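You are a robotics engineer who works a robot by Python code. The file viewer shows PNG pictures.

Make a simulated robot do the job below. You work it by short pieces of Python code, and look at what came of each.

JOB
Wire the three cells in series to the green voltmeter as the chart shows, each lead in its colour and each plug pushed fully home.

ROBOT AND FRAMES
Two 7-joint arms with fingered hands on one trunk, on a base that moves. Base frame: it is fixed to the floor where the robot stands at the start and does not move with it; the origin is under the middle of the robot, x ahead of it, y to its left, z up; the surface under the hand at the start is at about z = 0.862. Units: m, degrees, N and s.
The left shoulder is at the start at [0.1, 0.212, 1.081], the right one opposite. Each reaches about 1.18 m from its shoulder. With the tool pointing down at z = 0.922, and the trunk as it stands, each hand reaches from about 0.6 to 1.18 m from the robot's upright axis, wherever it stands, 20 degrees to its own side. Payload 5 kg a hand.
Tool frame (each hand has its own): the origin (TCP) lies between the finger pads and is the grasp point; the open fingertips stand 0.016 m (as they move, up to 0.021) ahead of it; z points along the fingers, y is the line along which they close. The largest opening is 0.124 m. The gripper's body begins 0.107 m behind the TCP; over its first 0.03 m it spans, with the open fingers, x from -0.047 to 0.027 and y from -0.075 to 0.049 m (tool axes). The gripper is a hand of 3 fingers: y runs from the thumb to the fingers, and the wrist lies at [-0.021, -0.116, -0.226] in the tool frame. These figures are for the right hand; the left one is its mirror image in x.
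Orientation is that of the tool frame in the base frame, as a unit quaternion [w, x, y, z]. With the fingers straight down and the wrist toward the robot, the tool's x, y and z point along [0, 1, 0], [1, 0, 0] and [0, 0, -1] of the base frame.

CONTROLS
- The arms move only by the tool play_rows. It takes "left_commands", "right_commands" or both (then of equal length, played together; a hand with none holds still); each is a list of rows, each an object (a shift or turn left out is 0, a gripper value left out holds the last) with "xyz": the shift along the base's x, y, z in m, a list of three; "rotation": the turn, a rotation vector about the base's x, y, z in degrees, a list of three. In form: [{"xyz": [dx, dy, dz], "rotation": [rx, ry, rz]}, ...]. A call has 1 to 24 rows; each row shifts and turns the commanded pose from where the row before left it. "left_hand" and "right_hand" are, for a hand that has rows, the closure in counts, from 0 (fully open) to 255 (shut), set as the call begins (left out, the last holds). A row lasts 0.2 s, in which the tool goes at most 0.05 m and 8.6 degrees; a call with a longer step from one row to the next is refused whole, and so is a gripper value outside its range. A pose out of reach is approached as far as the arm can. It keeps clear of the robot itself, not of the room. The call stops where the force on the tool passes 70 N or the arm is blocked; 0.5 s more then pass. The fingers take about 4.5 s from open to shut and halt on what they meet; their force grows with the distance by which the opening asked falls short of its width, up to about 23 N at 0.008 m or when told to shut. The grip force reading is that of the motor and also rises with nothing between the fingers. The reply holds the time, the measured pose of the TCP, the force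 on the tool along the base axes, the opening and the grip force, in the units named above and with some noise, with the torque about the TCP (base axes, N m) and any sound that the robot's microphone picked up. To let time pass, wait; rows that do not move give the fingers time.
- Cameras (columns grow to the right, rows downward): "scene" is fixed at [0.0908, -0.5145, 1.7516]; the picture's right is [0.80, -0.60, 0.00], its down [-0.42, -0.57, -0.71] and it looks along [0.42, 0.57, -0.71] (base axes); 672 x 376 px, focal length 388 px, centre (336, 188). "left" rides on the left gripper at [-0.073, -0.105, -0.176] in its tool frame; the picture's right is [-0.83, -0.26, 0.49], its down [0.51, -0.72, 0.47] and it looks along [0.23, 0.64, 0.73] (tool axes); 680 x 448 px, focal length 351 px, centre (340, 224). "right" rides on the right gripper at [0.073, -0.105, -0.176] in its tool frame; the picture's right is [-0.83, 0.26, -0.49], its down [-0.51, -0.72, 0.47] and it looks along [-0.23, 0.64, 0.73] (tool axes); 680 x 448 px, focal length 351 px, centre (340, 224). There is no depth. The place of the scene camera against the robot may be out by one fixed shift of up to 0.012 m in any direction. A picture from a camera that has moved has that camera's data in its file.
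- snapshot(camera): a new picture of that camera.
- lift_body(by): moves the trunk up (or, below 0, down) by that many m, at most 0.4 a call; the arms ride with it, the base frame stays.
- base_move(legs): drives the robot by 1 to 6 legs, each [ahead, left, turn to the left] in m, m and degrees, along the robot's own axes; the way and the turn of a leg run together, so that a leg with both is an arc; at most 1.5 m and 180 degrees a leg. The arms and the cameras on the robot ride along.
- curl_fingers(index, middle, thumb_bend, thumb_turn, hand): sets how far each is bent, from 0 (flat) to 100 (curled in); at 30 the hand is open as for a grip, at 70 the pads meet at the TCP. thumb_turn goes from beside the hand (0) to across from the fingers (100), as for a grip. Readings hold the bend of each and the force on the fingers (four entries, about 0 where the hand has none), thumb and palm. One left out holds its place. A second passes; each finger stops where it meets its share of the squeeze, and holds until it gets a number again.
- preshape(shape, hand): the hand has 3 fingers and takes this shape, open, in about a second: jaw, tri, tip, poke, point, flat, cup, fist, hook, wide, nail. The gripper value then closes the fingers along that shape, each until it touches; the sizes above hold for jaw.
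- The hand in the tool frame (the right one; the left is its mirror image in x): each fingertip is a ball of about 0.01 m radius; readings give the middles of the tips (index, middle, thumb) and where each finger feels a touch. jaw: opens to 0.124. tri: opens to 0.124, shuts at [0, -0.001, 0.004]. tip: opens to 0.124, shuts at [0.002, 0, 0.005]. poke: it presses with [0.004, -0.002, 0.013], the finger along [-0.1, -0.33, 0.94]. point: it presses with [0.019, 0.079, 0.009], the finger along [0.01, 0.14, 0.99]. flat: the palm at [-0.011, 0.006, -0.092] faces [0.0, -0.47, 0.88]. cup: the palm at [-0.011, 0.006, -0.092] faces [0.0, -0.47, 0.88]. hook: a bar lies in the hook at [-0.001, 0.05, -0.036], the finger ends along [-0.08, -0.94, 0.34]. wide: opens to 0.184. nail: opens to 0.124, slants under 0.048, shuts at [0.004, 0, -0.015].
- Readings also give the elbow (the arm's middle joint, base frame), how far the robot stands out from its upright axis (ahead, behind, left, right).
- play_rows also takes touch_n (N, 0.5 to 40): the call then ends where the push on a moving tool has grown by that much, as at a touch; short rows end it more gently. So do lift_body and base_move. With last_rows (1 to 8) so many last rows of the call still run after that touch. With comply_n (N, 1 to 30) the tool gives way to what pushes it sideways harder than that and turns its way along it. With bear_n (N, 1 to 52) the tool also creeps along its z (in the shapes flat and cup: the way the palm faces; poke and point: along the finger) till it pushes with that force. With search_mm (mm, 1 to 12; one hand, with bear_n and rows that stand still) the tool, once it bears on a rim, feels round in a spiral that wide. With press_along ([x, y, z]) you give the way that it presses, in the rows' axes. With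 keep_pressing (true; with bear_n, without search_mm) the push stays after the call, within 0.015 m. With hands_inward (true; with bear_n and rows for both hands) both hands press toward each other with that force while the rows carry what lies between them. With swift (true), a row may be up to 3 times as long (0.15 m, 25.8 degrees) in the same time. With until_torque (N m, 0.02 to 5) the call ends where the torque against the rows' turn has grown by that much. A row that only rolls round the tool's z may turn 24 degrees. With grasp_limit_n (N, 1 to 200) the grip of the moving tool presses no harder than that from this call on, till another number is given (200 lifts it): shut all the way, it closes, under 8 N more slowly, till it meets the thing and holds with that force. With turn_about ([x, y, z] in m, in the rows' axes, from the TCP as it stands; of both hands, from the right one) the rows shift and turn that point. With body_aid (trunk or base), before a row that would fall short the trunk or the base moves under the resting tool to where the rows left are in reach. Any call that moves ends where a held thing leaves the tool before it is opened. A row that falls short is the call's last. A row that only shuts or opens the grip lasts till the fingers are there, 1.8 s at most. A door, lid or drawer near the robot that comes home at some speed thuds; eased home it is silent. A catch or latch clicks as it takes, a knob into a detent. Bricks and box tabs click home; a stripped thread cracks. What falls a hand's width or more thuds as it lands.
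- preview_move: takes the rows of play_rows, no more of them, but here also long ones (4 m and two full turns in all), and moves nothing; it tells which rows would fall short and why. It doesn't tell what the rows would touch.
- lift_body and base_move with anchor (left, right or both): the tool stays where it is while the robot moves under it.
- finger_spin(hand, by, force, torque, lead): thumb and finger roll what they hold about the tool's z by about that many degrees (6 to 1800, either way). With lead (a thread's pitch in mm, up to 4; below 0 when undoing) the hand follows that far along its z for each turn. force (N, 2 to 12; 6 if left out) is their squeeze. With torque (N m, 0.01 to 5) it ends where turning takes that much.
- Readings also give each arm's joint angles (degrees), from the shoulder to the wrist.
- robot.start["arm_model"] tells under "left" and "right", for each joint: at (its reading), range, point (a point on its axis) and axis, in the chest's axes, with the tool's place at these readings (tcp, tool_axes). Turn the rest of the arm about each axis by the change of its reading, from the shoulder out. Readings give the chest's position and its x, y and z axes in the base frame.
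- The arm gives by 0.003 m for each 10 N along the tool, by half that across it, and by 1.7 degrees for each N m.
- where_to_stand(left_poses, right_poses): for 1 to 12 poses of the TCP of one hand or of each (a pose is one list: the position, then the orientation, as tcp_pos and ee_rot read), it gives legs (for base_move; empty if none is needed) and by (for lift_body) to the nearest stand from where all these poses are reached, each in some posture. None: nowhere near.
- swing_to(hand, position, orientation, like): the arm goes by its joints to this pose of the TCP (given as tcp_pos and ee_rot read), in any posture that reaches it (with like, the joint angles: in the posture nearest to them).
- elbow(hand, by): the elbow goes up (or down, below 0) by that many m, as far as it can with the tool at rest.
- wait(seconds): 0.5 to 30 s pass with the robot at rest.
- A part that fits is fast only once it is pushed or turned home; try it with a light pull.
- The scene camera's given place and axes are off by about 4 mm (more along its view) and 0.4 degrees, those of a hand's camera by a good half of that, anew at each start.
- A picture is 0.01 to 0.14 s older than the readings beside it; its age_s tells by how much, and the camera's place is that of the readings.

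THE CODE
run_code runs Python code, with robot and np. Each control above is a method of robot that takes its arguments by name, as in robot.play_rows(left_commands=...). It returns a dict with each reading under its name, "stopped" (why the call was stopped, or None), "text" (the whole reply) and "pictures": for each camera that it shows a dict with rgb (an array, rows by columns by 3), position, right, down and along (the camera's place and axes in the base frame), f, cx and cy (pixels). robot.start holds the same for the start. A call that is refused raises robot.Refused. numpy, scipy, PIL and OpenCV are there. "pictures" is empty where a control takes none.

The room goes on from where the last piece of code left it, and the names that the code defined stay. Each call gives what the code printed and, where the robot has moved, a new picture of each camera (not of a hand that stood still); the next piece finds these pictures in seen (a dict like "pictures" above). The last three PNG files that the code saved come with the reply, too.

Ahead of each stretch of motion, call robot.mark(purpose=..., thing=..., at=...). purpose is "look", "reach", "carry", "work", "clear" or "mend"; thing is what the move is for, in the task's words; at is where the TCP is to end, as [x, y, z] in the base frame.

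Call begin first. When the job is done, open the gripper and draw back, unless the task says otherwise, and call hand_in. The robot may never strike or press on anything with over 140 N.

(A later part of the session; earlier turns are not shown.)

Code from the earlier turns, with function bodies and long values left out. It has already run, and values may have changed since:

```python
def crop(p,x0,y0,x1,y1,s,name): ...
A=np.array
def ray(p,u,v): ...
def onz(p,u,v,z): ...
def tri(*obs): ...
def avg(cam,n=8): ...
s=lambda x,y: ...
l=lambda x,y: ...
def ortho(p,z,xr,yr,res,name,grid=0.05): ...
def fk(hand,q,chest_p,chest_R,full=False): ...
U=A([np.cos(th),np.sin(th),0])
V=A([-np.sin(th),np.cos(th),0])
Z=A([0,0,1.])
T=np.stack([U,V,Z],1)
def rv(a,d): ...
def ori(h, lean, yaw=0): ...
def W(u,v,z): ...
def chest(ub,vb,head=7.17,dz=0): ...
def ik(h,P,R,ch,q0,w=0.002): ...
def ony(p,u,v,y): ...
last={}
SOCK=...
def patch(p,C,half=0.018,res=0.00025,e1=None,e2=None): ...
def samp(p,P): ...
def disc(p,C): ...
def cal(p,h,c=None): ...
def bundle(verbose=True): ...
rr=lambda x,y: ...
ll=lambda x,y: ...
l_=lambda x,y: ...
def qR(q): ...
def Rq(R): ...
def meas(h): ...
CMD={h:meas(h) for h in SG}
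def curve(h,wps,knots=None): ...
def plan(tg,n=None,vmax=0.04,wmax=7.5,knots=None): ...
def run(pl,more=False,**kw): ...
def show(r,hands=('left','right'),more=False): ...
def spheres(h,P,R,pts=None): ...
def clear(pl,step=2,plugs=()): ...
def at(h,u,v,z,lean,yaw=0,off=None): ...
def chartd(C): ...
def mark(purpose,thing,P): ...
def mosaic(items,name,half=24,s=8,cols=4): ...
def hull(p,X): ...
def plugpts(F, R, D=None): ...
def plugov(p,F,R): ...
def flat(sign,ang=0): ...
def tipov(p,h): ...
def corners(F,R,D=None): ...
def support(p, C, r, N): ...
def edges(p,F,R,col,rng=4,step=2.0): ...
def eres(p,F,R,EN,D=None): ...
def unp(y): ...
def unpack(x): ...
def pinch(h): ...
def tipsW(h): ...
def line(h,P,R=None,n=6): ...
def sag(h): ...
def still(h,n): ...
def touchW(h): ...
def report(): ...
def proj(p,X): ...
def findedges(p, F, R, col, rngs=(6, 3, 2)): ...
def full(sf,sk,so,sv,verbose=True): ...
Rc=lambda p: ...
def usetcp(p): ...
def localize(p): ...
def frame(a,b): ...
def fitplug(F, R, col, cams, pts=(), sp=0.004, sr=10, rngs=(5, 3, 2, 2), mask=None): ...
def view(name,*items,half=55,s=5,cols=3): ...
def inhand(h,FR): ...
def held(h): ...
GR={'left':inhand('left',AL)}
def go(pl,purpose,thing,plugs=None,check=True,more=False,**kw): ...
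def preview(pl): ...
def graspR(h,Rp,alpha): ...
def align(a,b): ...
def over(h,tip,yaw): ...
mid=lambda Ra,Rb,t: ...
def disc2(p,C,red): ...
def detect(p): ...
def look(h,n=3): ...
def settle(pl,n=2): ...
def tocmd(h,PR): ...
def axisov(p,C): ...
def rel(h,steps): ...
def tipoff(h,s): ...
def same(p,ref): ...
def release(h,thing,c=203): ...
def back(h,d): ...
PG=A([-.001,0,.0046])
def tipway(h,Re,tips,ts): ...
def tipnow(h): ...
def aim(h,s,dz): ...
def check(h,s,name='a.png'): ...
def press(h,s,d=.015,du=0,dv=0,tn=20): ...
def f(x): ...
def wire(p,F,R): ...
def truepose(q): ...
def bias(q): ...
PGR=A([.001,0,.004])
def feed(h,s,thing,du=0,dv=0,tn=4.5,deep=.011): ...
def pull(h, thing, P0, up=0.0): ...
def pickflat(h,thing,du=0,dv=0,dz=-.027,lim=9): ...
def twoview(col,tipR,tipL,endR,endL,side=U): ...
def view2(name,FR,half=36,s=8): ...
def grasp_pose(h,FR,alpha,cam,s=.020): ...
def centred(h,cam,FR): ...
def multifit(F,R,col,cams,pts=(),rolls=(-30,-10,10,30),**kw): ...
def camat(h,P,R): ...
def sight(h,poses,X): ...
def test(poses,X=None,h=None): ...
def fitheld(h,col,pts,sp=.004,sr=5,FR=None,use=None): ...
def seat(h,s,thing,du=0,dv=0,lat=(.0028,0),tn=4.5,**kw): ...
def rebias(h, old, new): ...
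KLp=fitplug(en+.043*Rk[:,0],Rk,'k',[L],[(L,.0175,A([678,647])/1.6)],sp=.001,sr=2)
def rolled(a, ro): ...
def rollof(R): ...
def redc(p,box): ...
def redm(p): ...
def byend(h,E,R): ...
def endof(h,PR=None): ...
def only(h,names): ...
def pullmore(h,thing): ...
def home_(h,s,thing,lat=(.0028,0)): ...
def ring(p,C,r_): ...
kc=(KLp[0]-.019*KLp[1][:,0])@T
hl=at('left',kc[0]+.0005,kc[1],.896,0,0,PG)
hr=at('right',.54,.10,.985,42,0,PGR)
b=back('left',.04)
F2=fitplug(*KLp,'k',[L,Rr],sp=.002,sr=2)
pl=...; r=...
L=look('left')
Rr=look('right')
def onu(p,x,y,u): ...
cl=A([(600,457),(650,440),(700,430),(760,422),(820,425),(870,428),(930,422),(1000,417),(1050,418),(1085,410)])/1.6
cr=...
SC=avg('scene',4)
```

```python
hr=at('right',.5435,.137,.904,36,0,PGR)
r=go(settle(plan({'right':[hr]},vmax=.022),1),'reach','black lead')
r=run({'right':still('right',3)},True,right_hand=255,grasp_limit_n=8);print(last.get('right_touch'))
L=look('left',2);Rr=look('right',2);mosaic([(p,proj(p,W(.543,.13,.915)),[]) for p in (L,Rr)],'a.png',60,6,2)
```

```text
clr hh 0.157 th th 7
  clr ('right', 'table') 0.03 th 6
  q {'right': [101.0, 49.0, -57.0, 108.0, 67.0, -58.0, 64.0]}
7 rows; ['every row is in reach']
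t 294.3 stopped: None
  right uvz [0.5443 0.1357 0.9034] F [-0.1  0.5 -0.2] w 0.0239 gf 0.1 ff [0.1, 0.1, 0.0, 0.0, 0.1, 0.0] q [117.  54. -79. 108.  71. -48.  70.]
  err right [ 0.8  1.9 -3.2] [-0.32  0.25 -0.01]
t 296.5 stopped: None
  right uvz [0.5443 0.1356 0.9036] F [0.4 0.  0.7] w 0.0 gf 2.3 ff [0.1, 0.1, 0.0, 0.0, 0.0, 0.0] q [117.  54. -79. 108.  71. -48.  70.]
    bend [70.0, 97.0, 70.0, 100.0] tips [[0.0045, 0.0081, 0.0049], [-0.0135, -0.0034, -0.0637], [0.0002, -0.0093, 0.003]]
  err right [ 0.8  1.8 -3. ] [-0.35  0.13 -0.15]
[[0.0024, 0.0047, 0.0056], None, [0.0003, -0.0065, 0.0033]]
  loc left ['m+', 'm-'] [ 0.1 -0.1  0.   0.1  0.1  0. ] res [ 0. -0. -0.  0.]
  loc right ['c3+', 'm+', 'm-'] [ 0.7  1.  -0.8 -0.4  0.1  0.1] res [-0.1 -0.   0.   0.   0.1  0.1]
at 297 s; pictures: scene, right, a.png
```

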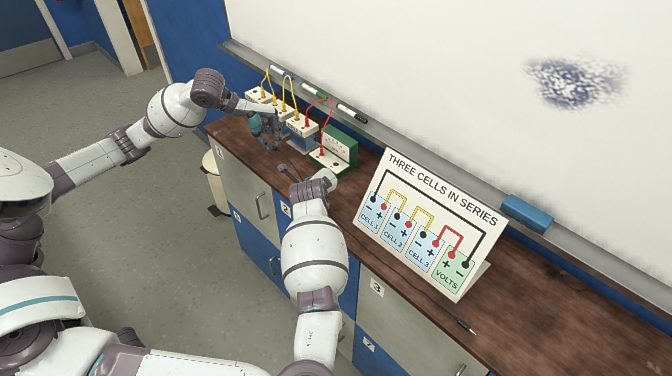

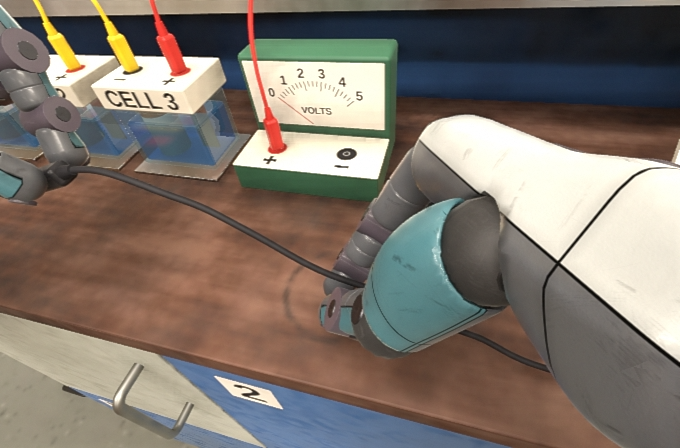

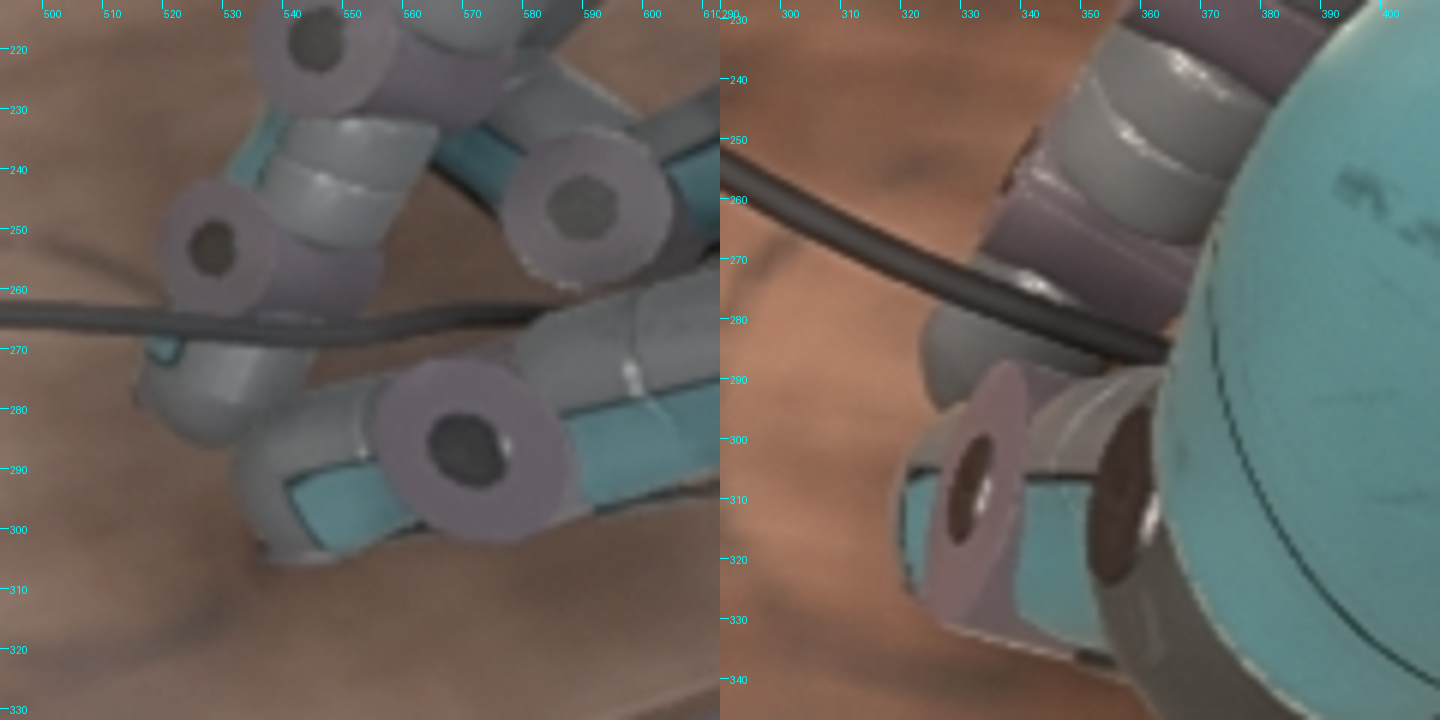

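```python
NOT=A([.002,0,-.003])
EL0=endof('left',CMD['left']);N0=CMD['right'][0]+CMD['right'][1]@NOT;EL1=W(.562,.325,.904);RLe=ori('left',40,0);RRe=ori('right',30,0)
d0=(N0-EL0)@T;th0=np.arctan2(d0[2],-d0[1]);th1=np.radians(56);print(np.linalg.norm(d0),np.degrees(th0))
ks=[.25,.5,.75,1.];wl=[];wr=[]
for k in ks:
    El=EL0+(EL1-EL0)*k;El+=V*((EL1-EL0)@V)*(min(1,k*1.6)-k);th=th0+(th1-th0)*k;c=.160
    N=El+W(0,-c*np.cos(th),c*np.sin(th));Rk=mid(CMD['right'][1],RRe,k)
    wl.append(byend('left',El,mid(CMD['left'][1],RLe,k)));wr.append((N-Rk@NOT,Rk))
pl=plan({'left':wl,'right':wr},vmax=.022,knots={'left':ks,'right':ks})
r=go(settle(pl,2),'carry','black lead',more=True)
L=look('left');Rr=look('right');view2('a.png',held('left'),45,6);print(tipnow('left')@T)
```

```text
0.15782118624566172 -28.800678204438803
  clr ('right', 'table') 0.03 th 0
  clr hh 0.143 th2 th 12
  clr ('left', 'table') 0.022 th 12
  q {'left': [96.0, 52.0, -53.0, 107.0, 68.0, -55.0, 64.0], 'right': [119.0, 37.0, -64.0, 103.0, 68.0, -72.0, 72.0]}
14 rows; ['every row is in reach']
t 299.7 stopped: None
  left uvz [0.5629 0.3516 0.8965] F [ 0.5 -1.7  1.9] w 0.0031 gf 9.1 ff [9.3, 0.0, 0.0, 0.0, 9.1, 0.0] q [ 82.  42. -31. 107.  62. -69.  56.]
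    bend [65.0, 100.0, 69.0, 100.0] tips [[-0.0025, 0.013, 0.0063], [0.0132, -0.0024, -0.0706], [-0.0004, -0.0141, 0.0042]]
  right uvz [0.5636 0.2374 1.0308] F [-0.1  1.1 -1.5] w 0.0 gf 7.9 ff [0.1, 0.0, 0.0, 0.0, 0.1, 0.0] q [130.  39. -78. 102.  73. -63.  76.]
    bend [69.0, 100.0, 70.0, 100.0] tips [[0.0045, 0.0073, 0.0052], [-0.0127, -0.0029, -0.0705], [-0.001, -0.0081, 0.0037]]
  * left joints allow a turn about the tool's z of [200.0, -130.0]
  err left [ 0.1  0.4 -1.7] [ 0.42  0.11 -0.15]
  err right [ 1.6  2.1 -2.2] [-0.46 -0.15 -0.25]
  loc left ['c2-', 'c2+', 'c3-', 'c3+', 'm+', 'm-'] [-1.3  0.2  1.2  0.   0.3 -1.2] res [ 0.1  0.1 -0.  -0.  -0.1  0.  -0.  -0.1 -0.1 -0.   0.1 -0. ]
  loc right ['c1+', 'c2+', 'c3+'] [ 0.   0.2 -1.  -0.  -0.9 -0.6] res [-0.2  0.   0.   0.1  0.1 -0.1]
[0.562  0.3725 0.8634]
at 301 s; pictures: scene, right, left, a.png
```

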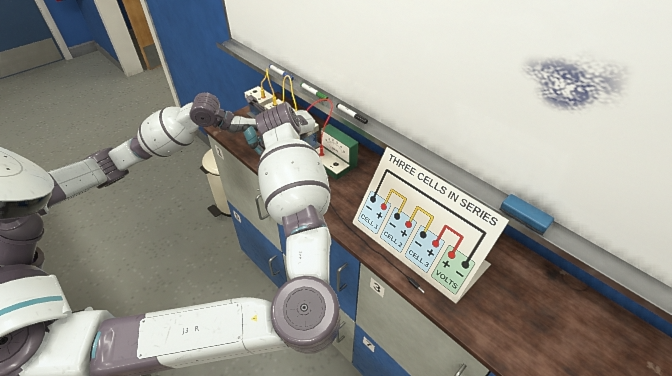

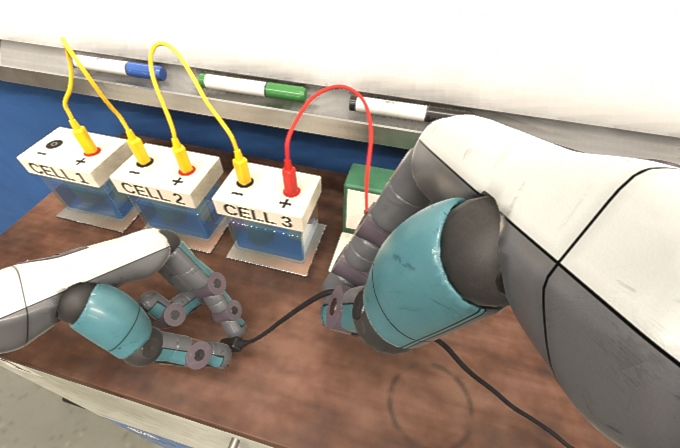

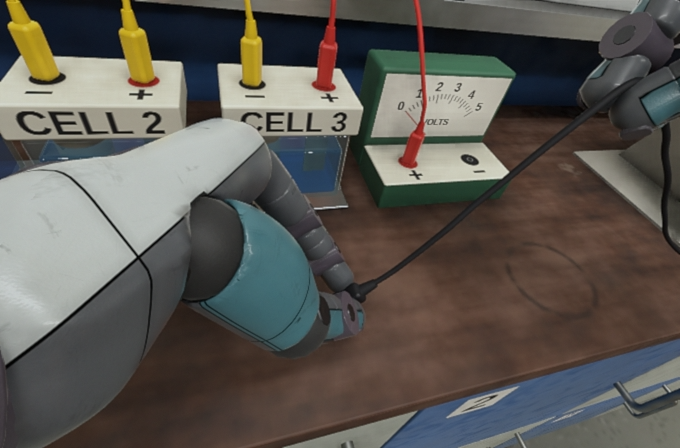

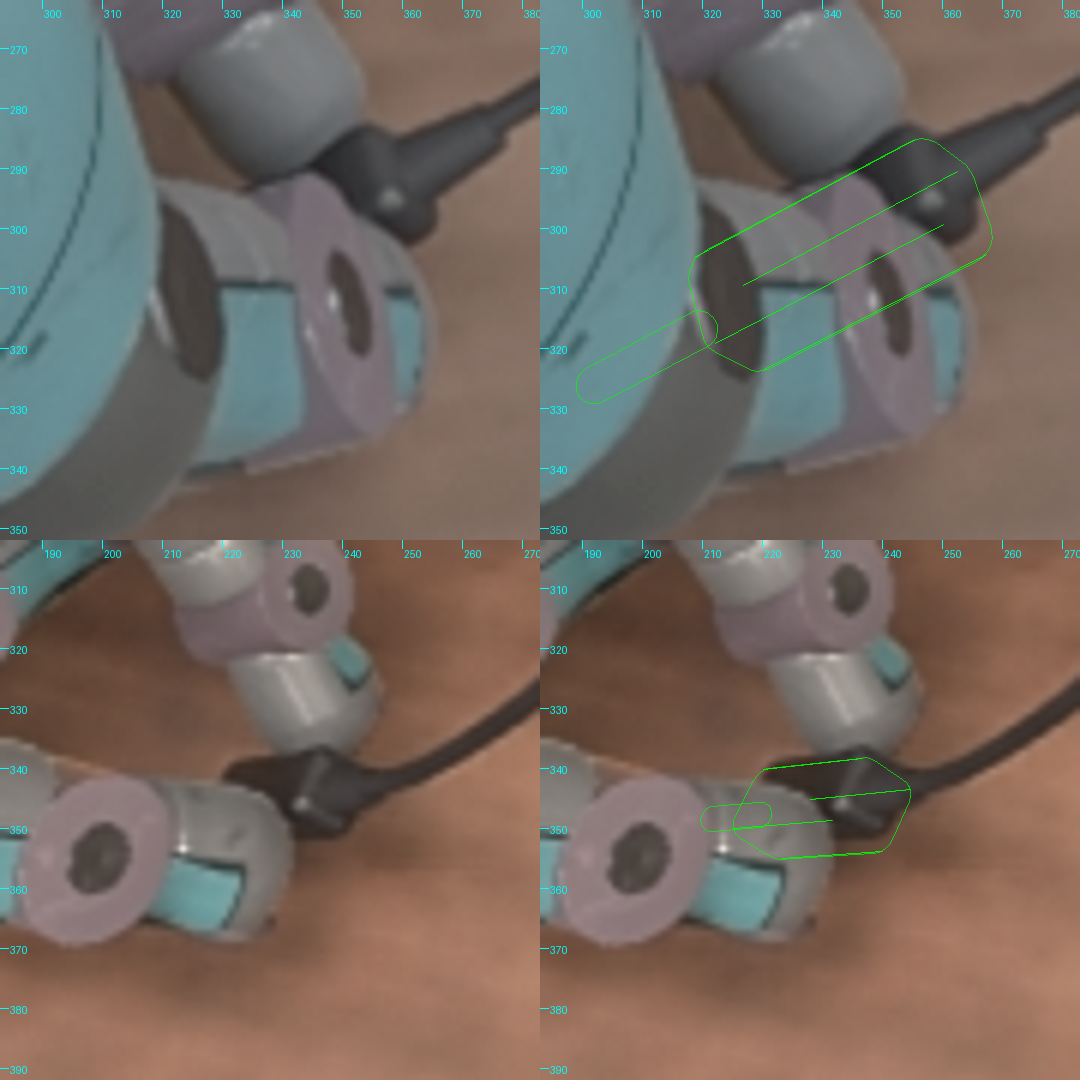

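```python
mark('reach','black lead',meas('left')[0])
r=run(settle({'left':rel('left',[(0,0,-.0005)]*2),'right':rel('right',[(0,.001,-.002)]*2)},2));print(A(r['left_mean force'])@T,A(r['right_mean force'])@T)
F0=held('left')
if np.linalg.norm(r['right_mean force'])<1.0:
    r=run({'left':still('left',3)},True,left_hand=200)
L=look('left',5);Rr=look('right');view2('a.png',F0,45,6)
```

```text
t 301.9 stopped: None
  left uvz [0.563  0.3521 0.8951] F [-0.7 -0.4  1.3] w 0.0035 gf 9.2 ff [9.4, 0.0, 0.0, 0.0, 9.3, 0.1] q [ 82.  42. -31. 107.  61. -69.  56.]
  right uvz [0.5623 0.2393 1.0279] F [ 0.8  1.  -0.7] w 0.0 gf 8.5 ff [0.0, 0.0, 0.0, 0.1, 0.0, 0.0] q [130.  39. -78. 103.  72. -63.  76.]
  * left joints allow a turn about the tool's z of [200.0, -130.0]
  err left [ 0.3  0.9 -2.1] [ 0.42  0.11 -0.15]
  err right [ 0.3  2.  -1.1] [-0.46 -0.15 -0.25]
[0.4279 0.0369 0.37  ] [ 0.3075 -0.1193 -0.45  ]
t 303.8 stopped: None
  left uvz [0.5631 0.3521 0.8951] F [ 0.2 -0.6 -0.5] w 0.0258 gf 0.0 ff [0.0, 0.1, 0.0, 0.0, 0.1, 0.0] q [ 82.  42. -31. 107.  61. -69.  56.]
    bend [60.0, 93.0, 62.0, 100.0] tips [[-0.0021, 0.0227, 0.0047], [0.012, -0.0035, -0.0577], [0.0005, -0.0249, 0.0039]]
  * left joints allow a turn about the tool's z of [200.0, -130.0]
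  err left [ 0.4  0.9 -2.1] [ 0.42  0.11 -0.15]
  loc left ['c2-', 'c2+', 'c3-', 'c3+', 'm+', 'm-'] [-0.2  0.7  1.1 -0.2  0.3 -0.8] res [ 0.   0.1 -0.  -0.   0.   0.   0.  -0.  -0.1 -0.1  0.1 -0. ]
  loc right ['c1-', 'c1+', 'c2+', 'c3+'] [ 0.2  0.1 -0.5  0.  -0.5 -0.3] res [-0.1 -0.  -0.  -0.   0.1  0.1  0.  -0.1]
at 304 s; pictures: scene, right, left, a.png
```

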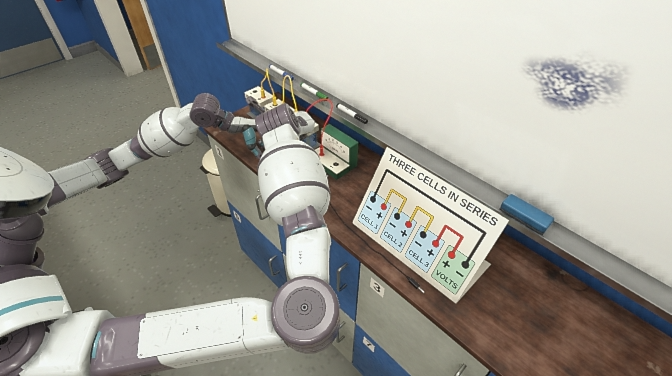

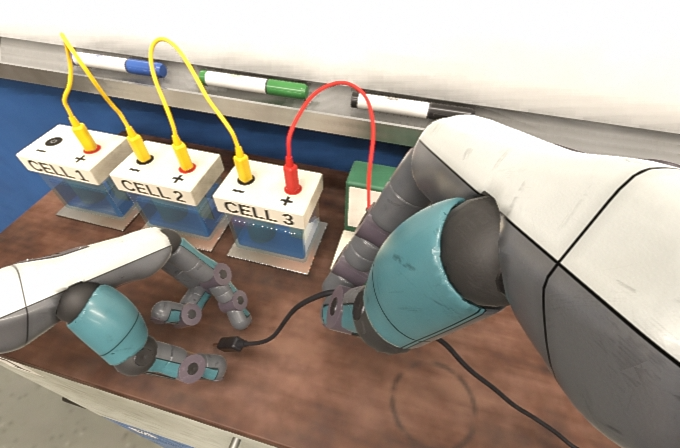

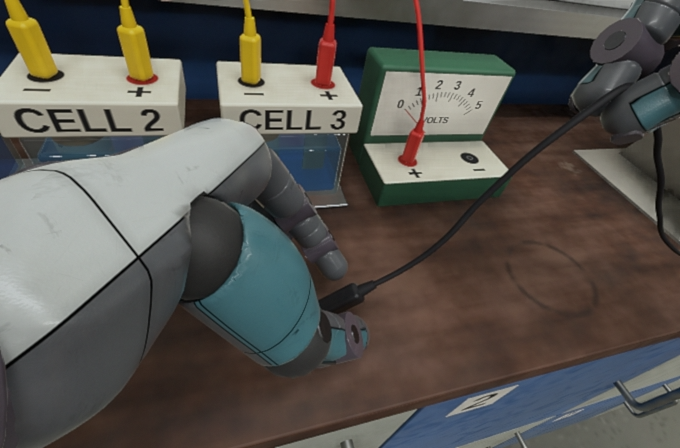

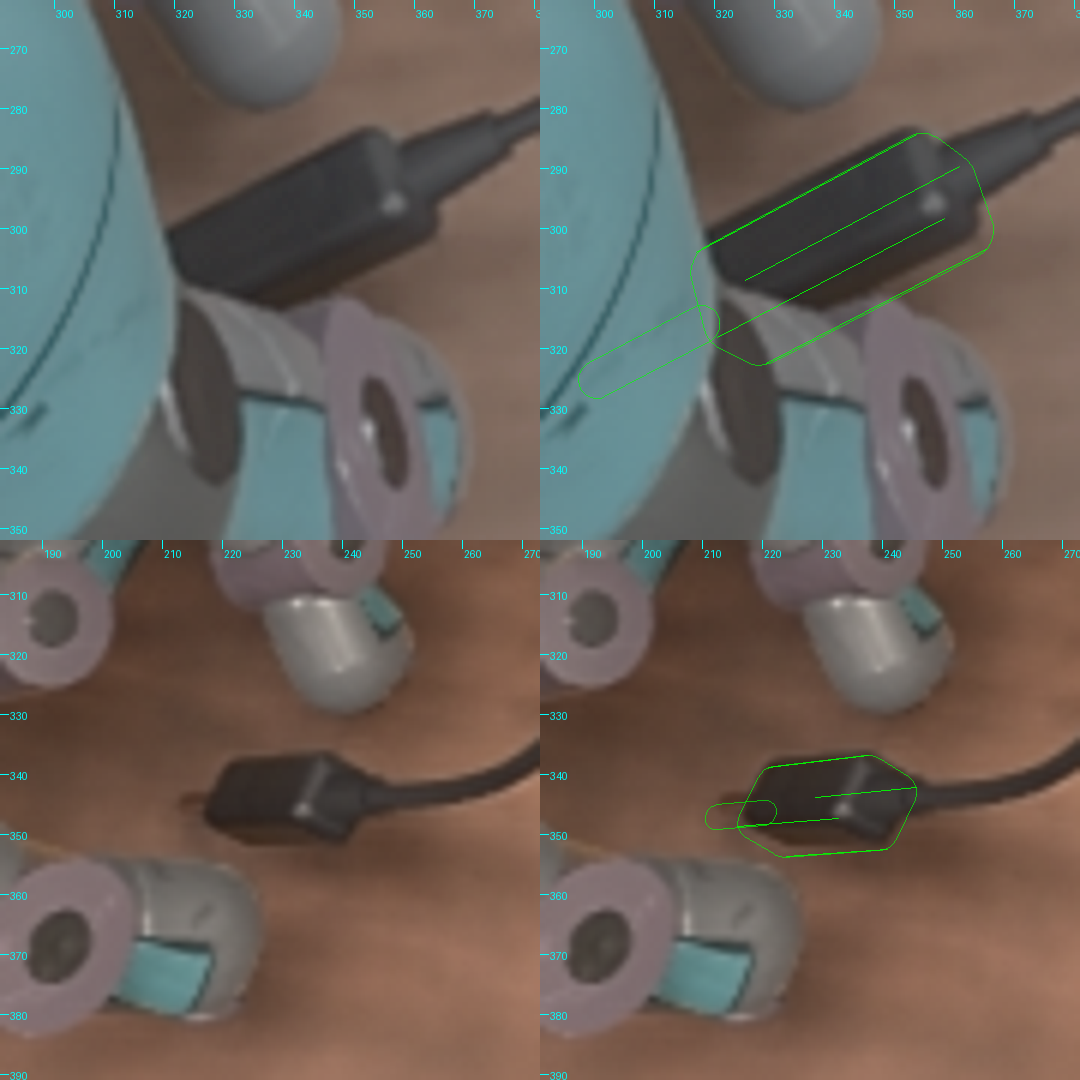

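```python
KL2=fitplug(*F0,'k',[L,Rr],[(L,-.043,A([374.5,284])),(Rr,-.043,A([245.5,344])),(Rr,.0178,A([212,345.3]))],sr=8);view2('b.png',KL2,45,5);centred('left',L,KL2);print(rollof(KL2[1]),bias(L)@T)
g=grasp_pose('left',KL2,57,L,s=.021);print((g[1][:,2]@T).round(2))
if abs(rollof(KL2[1]))<20:
    r=go(settle(plan({'left':[g]},wmax=6.5),2),'reach','black lead')
    L=look('left',5);Rr=look('right');F2=fitplug(*KL2,'k',[L,Rr],sr=4);centred('left',L,F2);centred('left',L,KL2);view2('a.png',F2,45,6)
```

```text
plug mid [0.5633 0.348  0.8841] tip [0.5646 0.3736 0.8618] axis [ 0.037  0.754 -0.656] side [1.   0.03 0.09] n [34, 14] sd [0.3 0.2 0.5 5.2 0.7 0.5]
  tips in plug frame mm [[-20.4, 23.5, -3.7], [-19.6, -23.9, -8.7]]
6.670994528763643 [ 0.0004  0.0003 -0.001 ]
[ 0.09 -0.14 -0.99]
  clr ('left', 'table') 0.016 th 9
  clr hh 0.071 cam th2 9
  q {'left': [115.0, 47.0, -73.0, 111.0, 50.0, -77.0, 69.0]}
9 rows; ['every row is in reach']
t 305.7 stopped: None
  left uvz [0.5618 0.3459 0.8927] F [-0.1 -0.1 -0.1] w 0.0257 gf 0.0 ff [0.1, 0.0, 0.0, 0.0, 0.0, 0.0] q [ 95.  38. -46. 110.  41. -90.  56.]
  * left joints allow a turn about the tool's z of [220.0, -80.0]
  err left [-0.2  1.3 -1.6] [0.22 0.35 0.06]
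  loc left ['c3+', 'm+', 'm-'] [ 0.2  0.9  0.2 -0.5  0.1  0.2] res [ 0.  -0.  -0.1  0.1  0.  -0. ]
  loc right ['c1+', 'c2+', 'c3+'] [ 0.   0.  -0.4  0.  -0.4 -0.3] res [-0.1 -0.   0.1  0.1  0.  -0.1]
  plug mid [0.5649 0.3455 0.8838] tip [0.5719 0.3678 0.8591] axis [ 0.208  0.653 -0.728] side [ 0.98 -0.1   0.19] n [23, 15] sd [0.6 0.5 1.2 3.7 1.4 1. ]
  tips in plug frame mm [[-16.7, 20.4, -1.3], [-23.2, -26.9, -2.3]]
  tips in plug frame mm [[-21.5, 21.5, 0.7], [-20.0, -26.1, -1.6]]
at 306 s; pictures: scene, left, b.png, a.png
```

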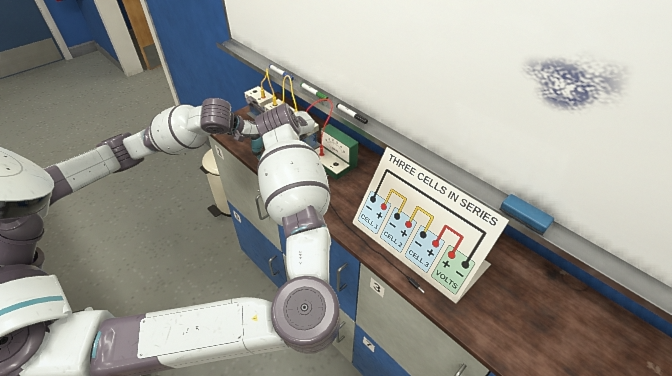

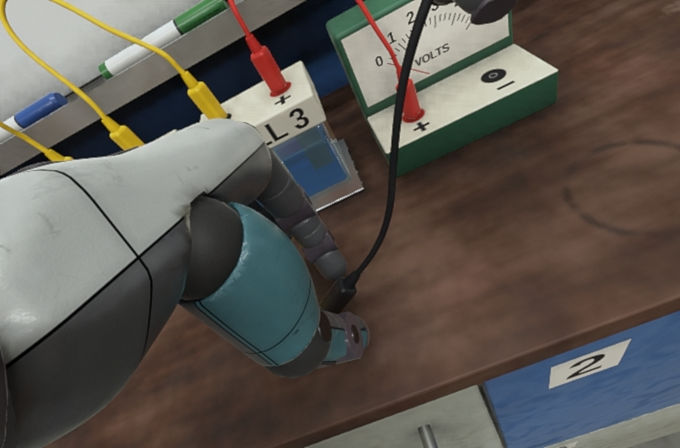

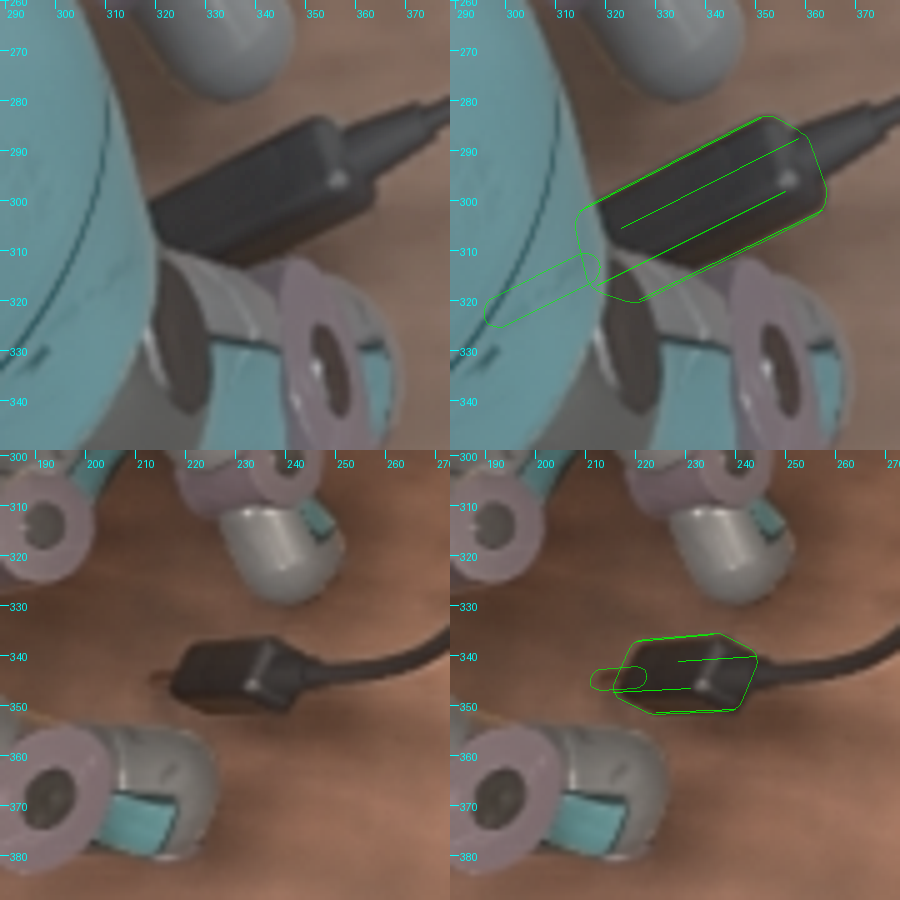

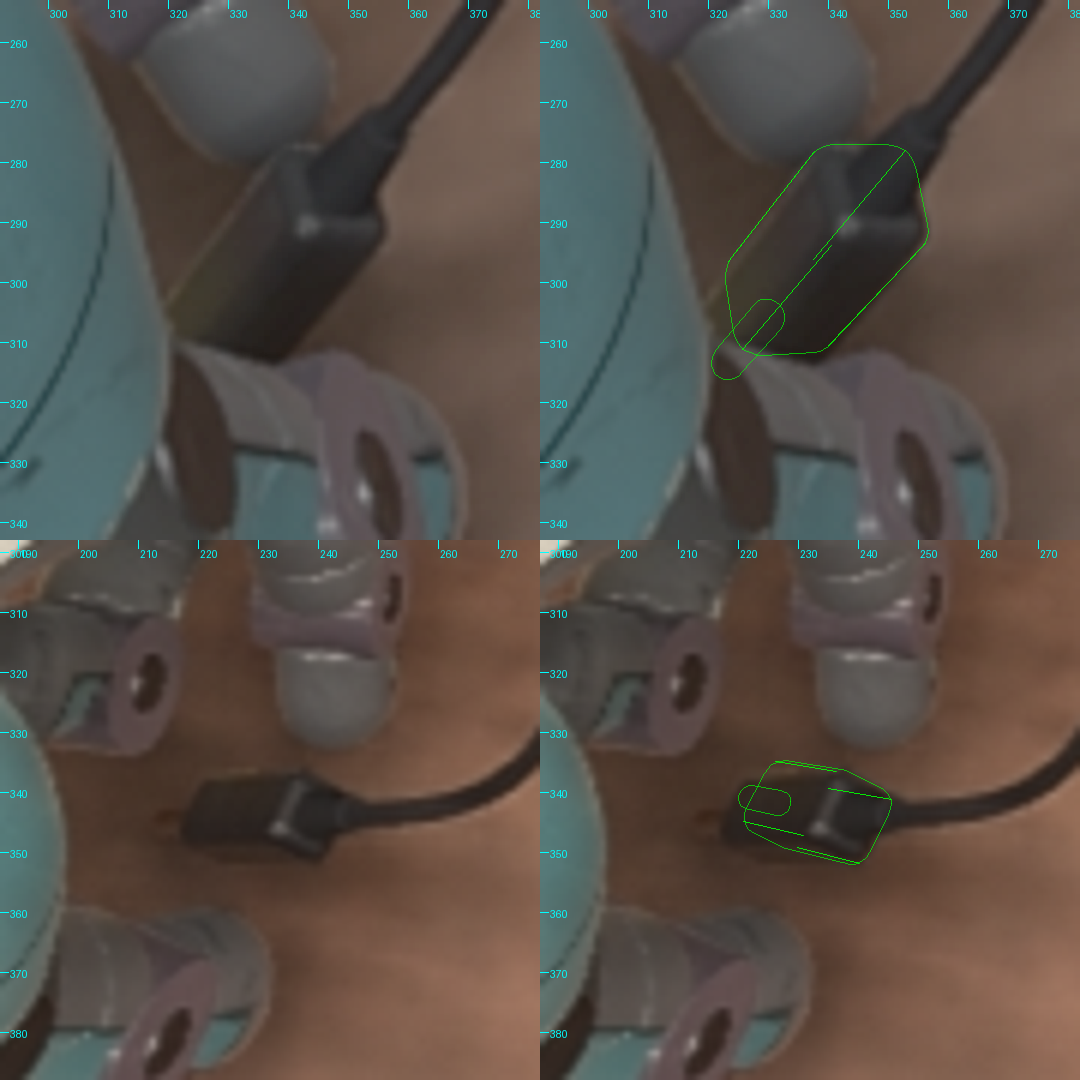

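```python
r=run({'left':still('left',5)},True,left_hand=255,grasp_limit_n=13);print(last.get('left_touch'))
GR['left']=inhand('left',(KL2[0]-.001*U,KL2[1]));L=look('left',5);Rr=look('right');view2('a.png',held('left'),45,6)
for yw in (15,30):
    hl=over('left',SOCK['c1-']+.011*Z,yw)
    for (u,v,z,ln,y2) in [(.62,.535,1.0,50,0),(.61,.55,.99,55,-10),(.63,.53,1.0,58,10)]:
        hr=at('right',u,v,z,ln,y2,NOT);print('---',yw,u,v,z,ln,y2,'chord',np.linalg.norm(endof('left',hl)-W(u,v,z)).round(3))
        test({'left':hl,'right':hr},SOCK['c1-']+.008*Z,'right')
```

```text
t 308.0 stopped: None
  left uvz [0.5618 0.3458 0.8928] F [ 0.5  0.  -0.2] w 0.0067 gf 13.2 ff [12.7, 0.0, 0.1, 0.0, 12.7, 0.0] q [ 95.  38. -46. 110.  41. -90.  56.]
    bend [67.0, 100.0, 68.0, 100.0] tips [[-0.0024, 0.0115, 0.0049], [0.0121, -0.0041, -0.07], [-0.0002, -0.0132, 0.0033]]
  * left joints allow a turn about the tool's z of [220.0, -80.0]
  err left [-0.2  1.2 -1.5] [ 0.05  0.35 -0.02]
[[-0.0025, 0.0062, 0.0049], None, [-0.0008, -0.0065, 0.0047]]
  loc left ['c3+', 'm+', 'm-'] [ 0.2  0.8  0.4 -0.6  0.   0.4] res [ 0.  -0.  -0.1  0.1  0.   0. ]
  loc right ['c1+', 'c2+', 'c3+'] [ 0.   0.  -0.4  0.  -0.4 -0.3] res [-0.1 -0.   0.1  0.1  0.  -0.1]
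--- 15 0.62 0.535 1.0 50 0 chord 0.14
  clr ('left', 'cells') 0.037 th 0
  clr ('left', 'c1+') 0.036 th 0
  clr hh 0.087 th idx 0
  q {'left': [93.0, 50.0, -25.0, 73.0, 86.0, -60.0, 39.0], 'right': [114.0, 9.0, -67.0, 82.0, 52.0, -53.0, 88.0]}
  sight [280. 228.] dist 0.34 el 36 az 44 (np.float64(0.0153), 'left', 'th')
--- 15 0.61 0.55 0.99 55 -10 chord 0.139
  clr ('left', 'cells') 0.037 th 0
  clr ('left', 'c1+') 0.036 th 0
  clr ('right', 'c2+') 0.039 palm 0
  clr hh 0.08 th idx 0
  q {'left': [93.0, 50.0, -25.0, 73.0, 86.0, -60.0, 39.0], 'right': [112.0, 9.0, -66.0, 78.0, 65.0, -45.0, 73.0]}
  sight [319. 206.] dist 0.33 el 33 az 48 (np.float64(0.0178), 'left', 'th')
--- 15 0.63 0.53 1.0 58 10 chord 0.137
  clr ('left', 'cells') 0.037 th 0
  clr ('left', 'c1+') 0.036 th 0
  clr ('right', 'cells') 0.039 idx 0
  clr ('right', 'c2-') 0.039 idx 0
  clr hh 0.089 th idx 0
  q {'left': [93.0, 50.0, -25.0, 73.0, 86.0, -60.0, 39.0], 'right': [109.0, 9.0, -64.0, 86.0, 36.0, -54.0, 104.0]}
  sight [265. 264.] dist 0.34 el 33 az 44 (np.float64(0.017), 'left', 'th')
--- 30 0.62 0.535 1.0 50 0 chord 0.14
  clr ('left', 'cells') 0.037 th 0
  clr ('left', 'c1+') 0.032 th 0
  clr hh 0.084 th idx 0
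  q {'left': [89.0, 54.0, -26.0, 85.0, 68.0, -53.0, 64.0], 'right': [114.0, 9.0, -67.0, 82.0, 52.0, -53.0, 88.0]}
  sight [280. 228.] dist 0.34 el 36 az 44 (np.float64(0.0128), 'left', 'th')
--- 30 0.61 0.55 0.99 55 -10 chord 0.139
  clr ('left', 'cells') 0.037 th 0
  clr ('left', 'c1+') 0.032 th 0
  clr ('right', 'c2+') 0.039 palm 0
  clr hh 0.078 th idx 0
  q {'left': [89.0, 54.0, -26.0, 85.0, 68.0, -53.0, 64.0], 'right': [112.0, 9.0, -66.0, 78.0, 65.0, -45.0, 73.0]}
  sight [319. 206.] dist 0.33 el 33 az 48 (np.float64(0.0153), 'left', 'th')
--- 30 0.63 0.53 1.0 58 10 chord 0.137
  clr ('left', 'cells') 0.037 th 0
  clr ('left', 'c1+') 0.032 th 0
  clr ('right', 'cells') 0.039 idx 0
  clr ('right', 'c2-') 0.039 idx 0
  clr hh 0.085 th idx 0
  q {'left': [89.0, 54.0, -26.0, 85.0, 68.0, -53.0, 64.0], 'right': [109.0, 9.0, -64.0, 86.0, 36.0, -54.0, 104.0]}
  sight [265. 264.] dist 0.34 el 33 az 44 (np.float64(0.0147), 'left', 'th')
at 308 s; pictures: scene, left, a.png
```

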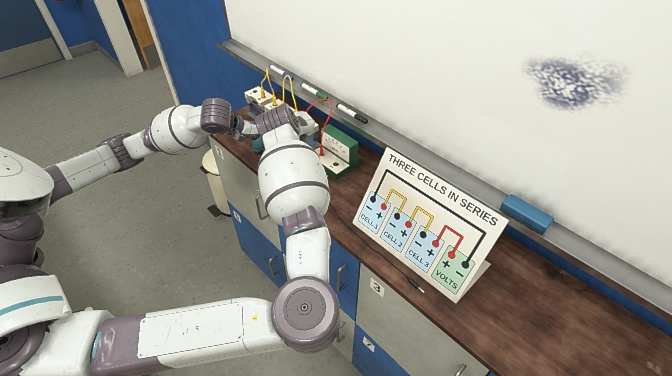

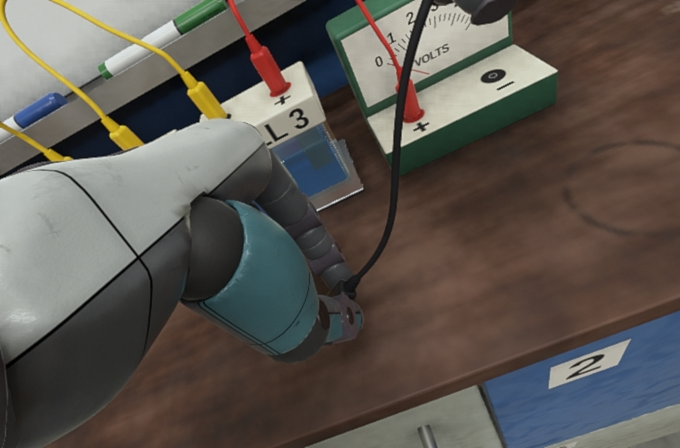

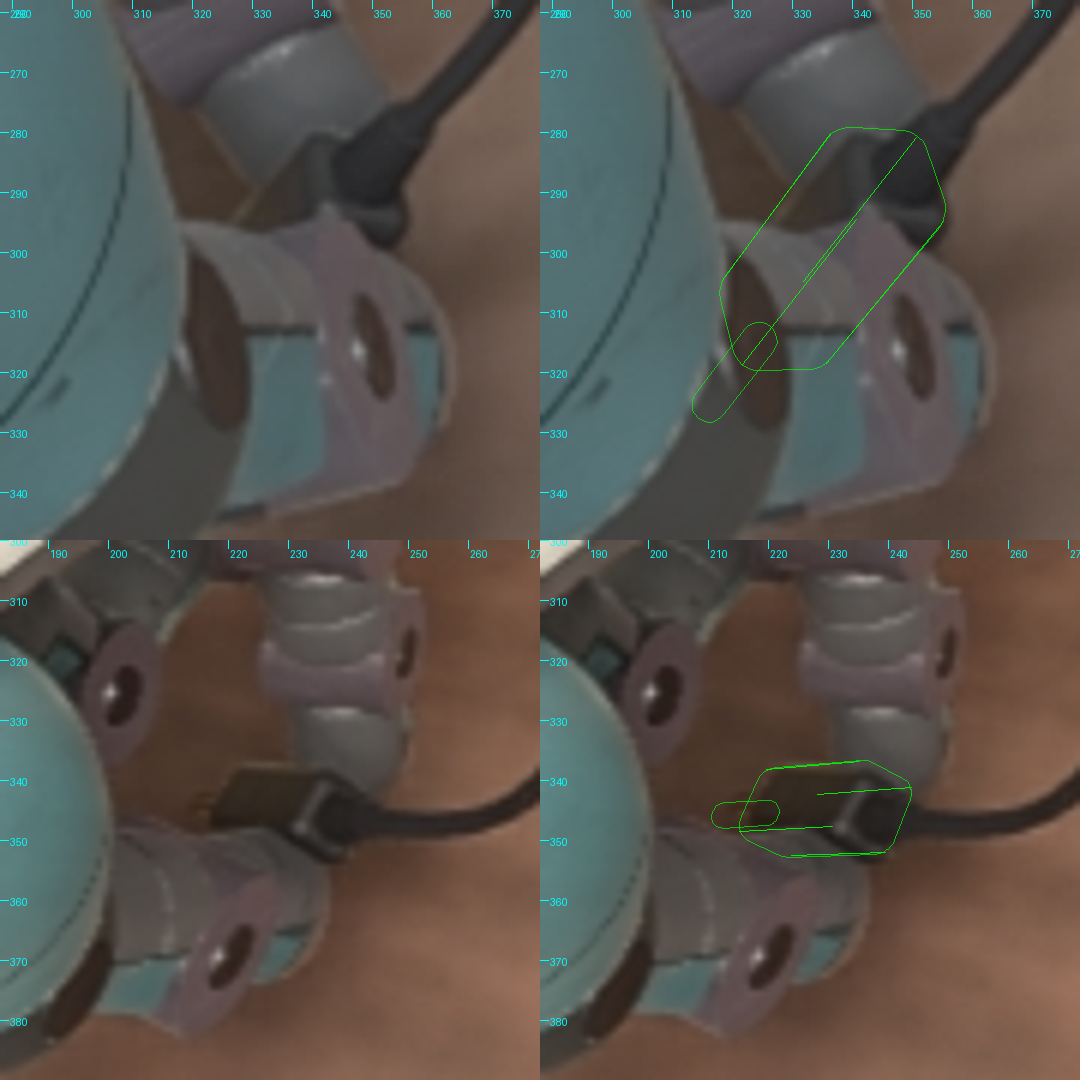

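```python
hl=over('left',SOCK['c1-']+.011*Z,22);Ne=W(.612,.562,1.045);RRe=ori('right',50,12)
t0=tipnow('left')-sag('left');ks=[.15,.45,.8,1.]
wl=tipway('left',hl[1],[t0+W(.002,.014,.025),W(.595,.48,.945),W(.675,.615,.978),SOCK['c1-']+.011*Z],[.1,.5,.92,1])
N0=CMD['right'][0]+CMD['right'][1]@NOT;d0=N0-endof('left',CMD['left']);d1=Ne-endof('left',hl);print(np.linalg.norm(d0),np.linalg.norm(d1))
wr=[]
for w_,k in zip(wl,[.1,.5,.9,1]):
    d=d0*(1-k)+d1*k;d*=(np.linalg.norm(d0)*(1-k)+np.linalg.norm(d1)*k)/np.linalg.norm(d);Rk=mid(CMD['right'][1],RRe,k);wr.append((endof('left',w_)+d-Rk@NOT,Rk));print((wr[-1][0]@T).round(3))
pl=plan({'left':wl,'right':wr},vmax=.026,wmax=6,knots={'left':ks,'right':ks})
ch_=[np.linalg.norm(endof('left',(pl['left']['P'][i],pl['left']['R'][i]))-pl['right']['P'][i]-pl['right']['R'][i]@NOT).round(3).item() for i in range(len(pl['left']['P']))];print(ch_)
test({'left':hl,'right':wr[-1]},SOCK['c1-']+.008*Z,'right')
if max(ch_)<=ch_[0]+.001:
    r=go(settle(pl,2),'carry','black lead',more=True)
    Lo,Ro=L,Rr;L=look('left',5);Rr=look('right',5);view2('a.png',held('left'),45,6)
```

```text
0.15696857961308466 0.12549989773418455
[0.554 0.252 1.052]
[0.538 0.359 1.083]
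[0.581 0.53  1.066]
[0.612 0.563 1.042]
[0.157, 0.157, 0.157, 0.157, 0.157, 0.156, 0.156, 0.154, 0.152, 0.15, 0.148, 0.147, 0.145, 0.144, 0.142, 0.14, 0.137, 0.134, 0.132, 0.13, 0.129, 0.128, 0.128, 0.129, 0.128, 0.128, 0.127, 0.127, 0.126, 0.126, 0.126, 0.125]
  clr ('left', 'cells') 0.037 th 0
  clr ('left', 'c1+') 0.034 th 0
  clr hh 0.075 th idx 0
  q {'left': [92.0, 53.0, -28.0, 79.0, 80.0, -54.0, 50.0], 'right': [117.0, 4.0, -67.0, 84.0, 40.0, -65.0, 105.0]}
  sight [302. 266.] dist 0.36 el 43 az 32 (np.float64(0.0075), 'left', 'th')
  clr ('left', 'table') 0.016 th 0
  clr hh 0.071 cam th2 0
  clr ('left', 'c1+') 0.027 idx 22
  clr ('left', 'cells') 0.037 th 32
  q {'left': [92.0, 53.0, -28.0, 79.0, 80.0, -54.0, 50.0], 'right': [117.0, 4.0, -67.0, 84.0, 40.0, -65.0, 105.0]}
33 rows; ['every row is in reach']
t 316.5 stopped: None
  left uvz [0.71   0.6422 1.0049] F [ 0.1 -0.1  0.2] w 0.0048 gf 12.3 ff [12.1, 0.0, 0.0, 0.1, 12.1, 0.1] q [ 88.  46. -15.  78.  72. -62.  48.]
    bend [67.0, 100.0, 68.0, 100.0] tips [[-0.0024, 0.0115, 0.0049], [0.0127, -0.0026, -0.0707], [-0.0005, -0.0139, 0.0035]]
  right uvz [0.6109 0.5649 1.0389] F [-1.3  0.6  0.4] w 0.0 gf 7.7 ff [0.1, 0.0, 0.1, 0.0, 0.1, 0.1] q [127.   6. -80.  83.  47. -58. 114.]
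    bend [69.0, 100.0, 70.0, 100.0] tips [[0.0045, 0.0073, 0.0052], [-0.0127, -0.0029, -0.0705], [-0.001, -0.0081, 0.0037]]
  * left joints allow a turn about the tool's z of [100.0, -110.0]
  err left [ 0.9  0.1 -3.1] [ 0.19  0.3  -0.28]
  err right [-1.3  1.9 -2.6] [-0.34  0.32 -0.14]
  loc left ['c1+', 'c2-', 'c2+', 'c3-'] [-2.   0.6  0.4  0.  -1.  -0.3] res [ 0.   0.1 -0.   0.  -0.2 -0.1  0.1 -0. ]
  loc right ['c1-'] [-0.1 -0.1  0.   0.1 -0.1  0. ] res [-0. -0.]
at 316 s; pictures: scene, right, left, a.png
```

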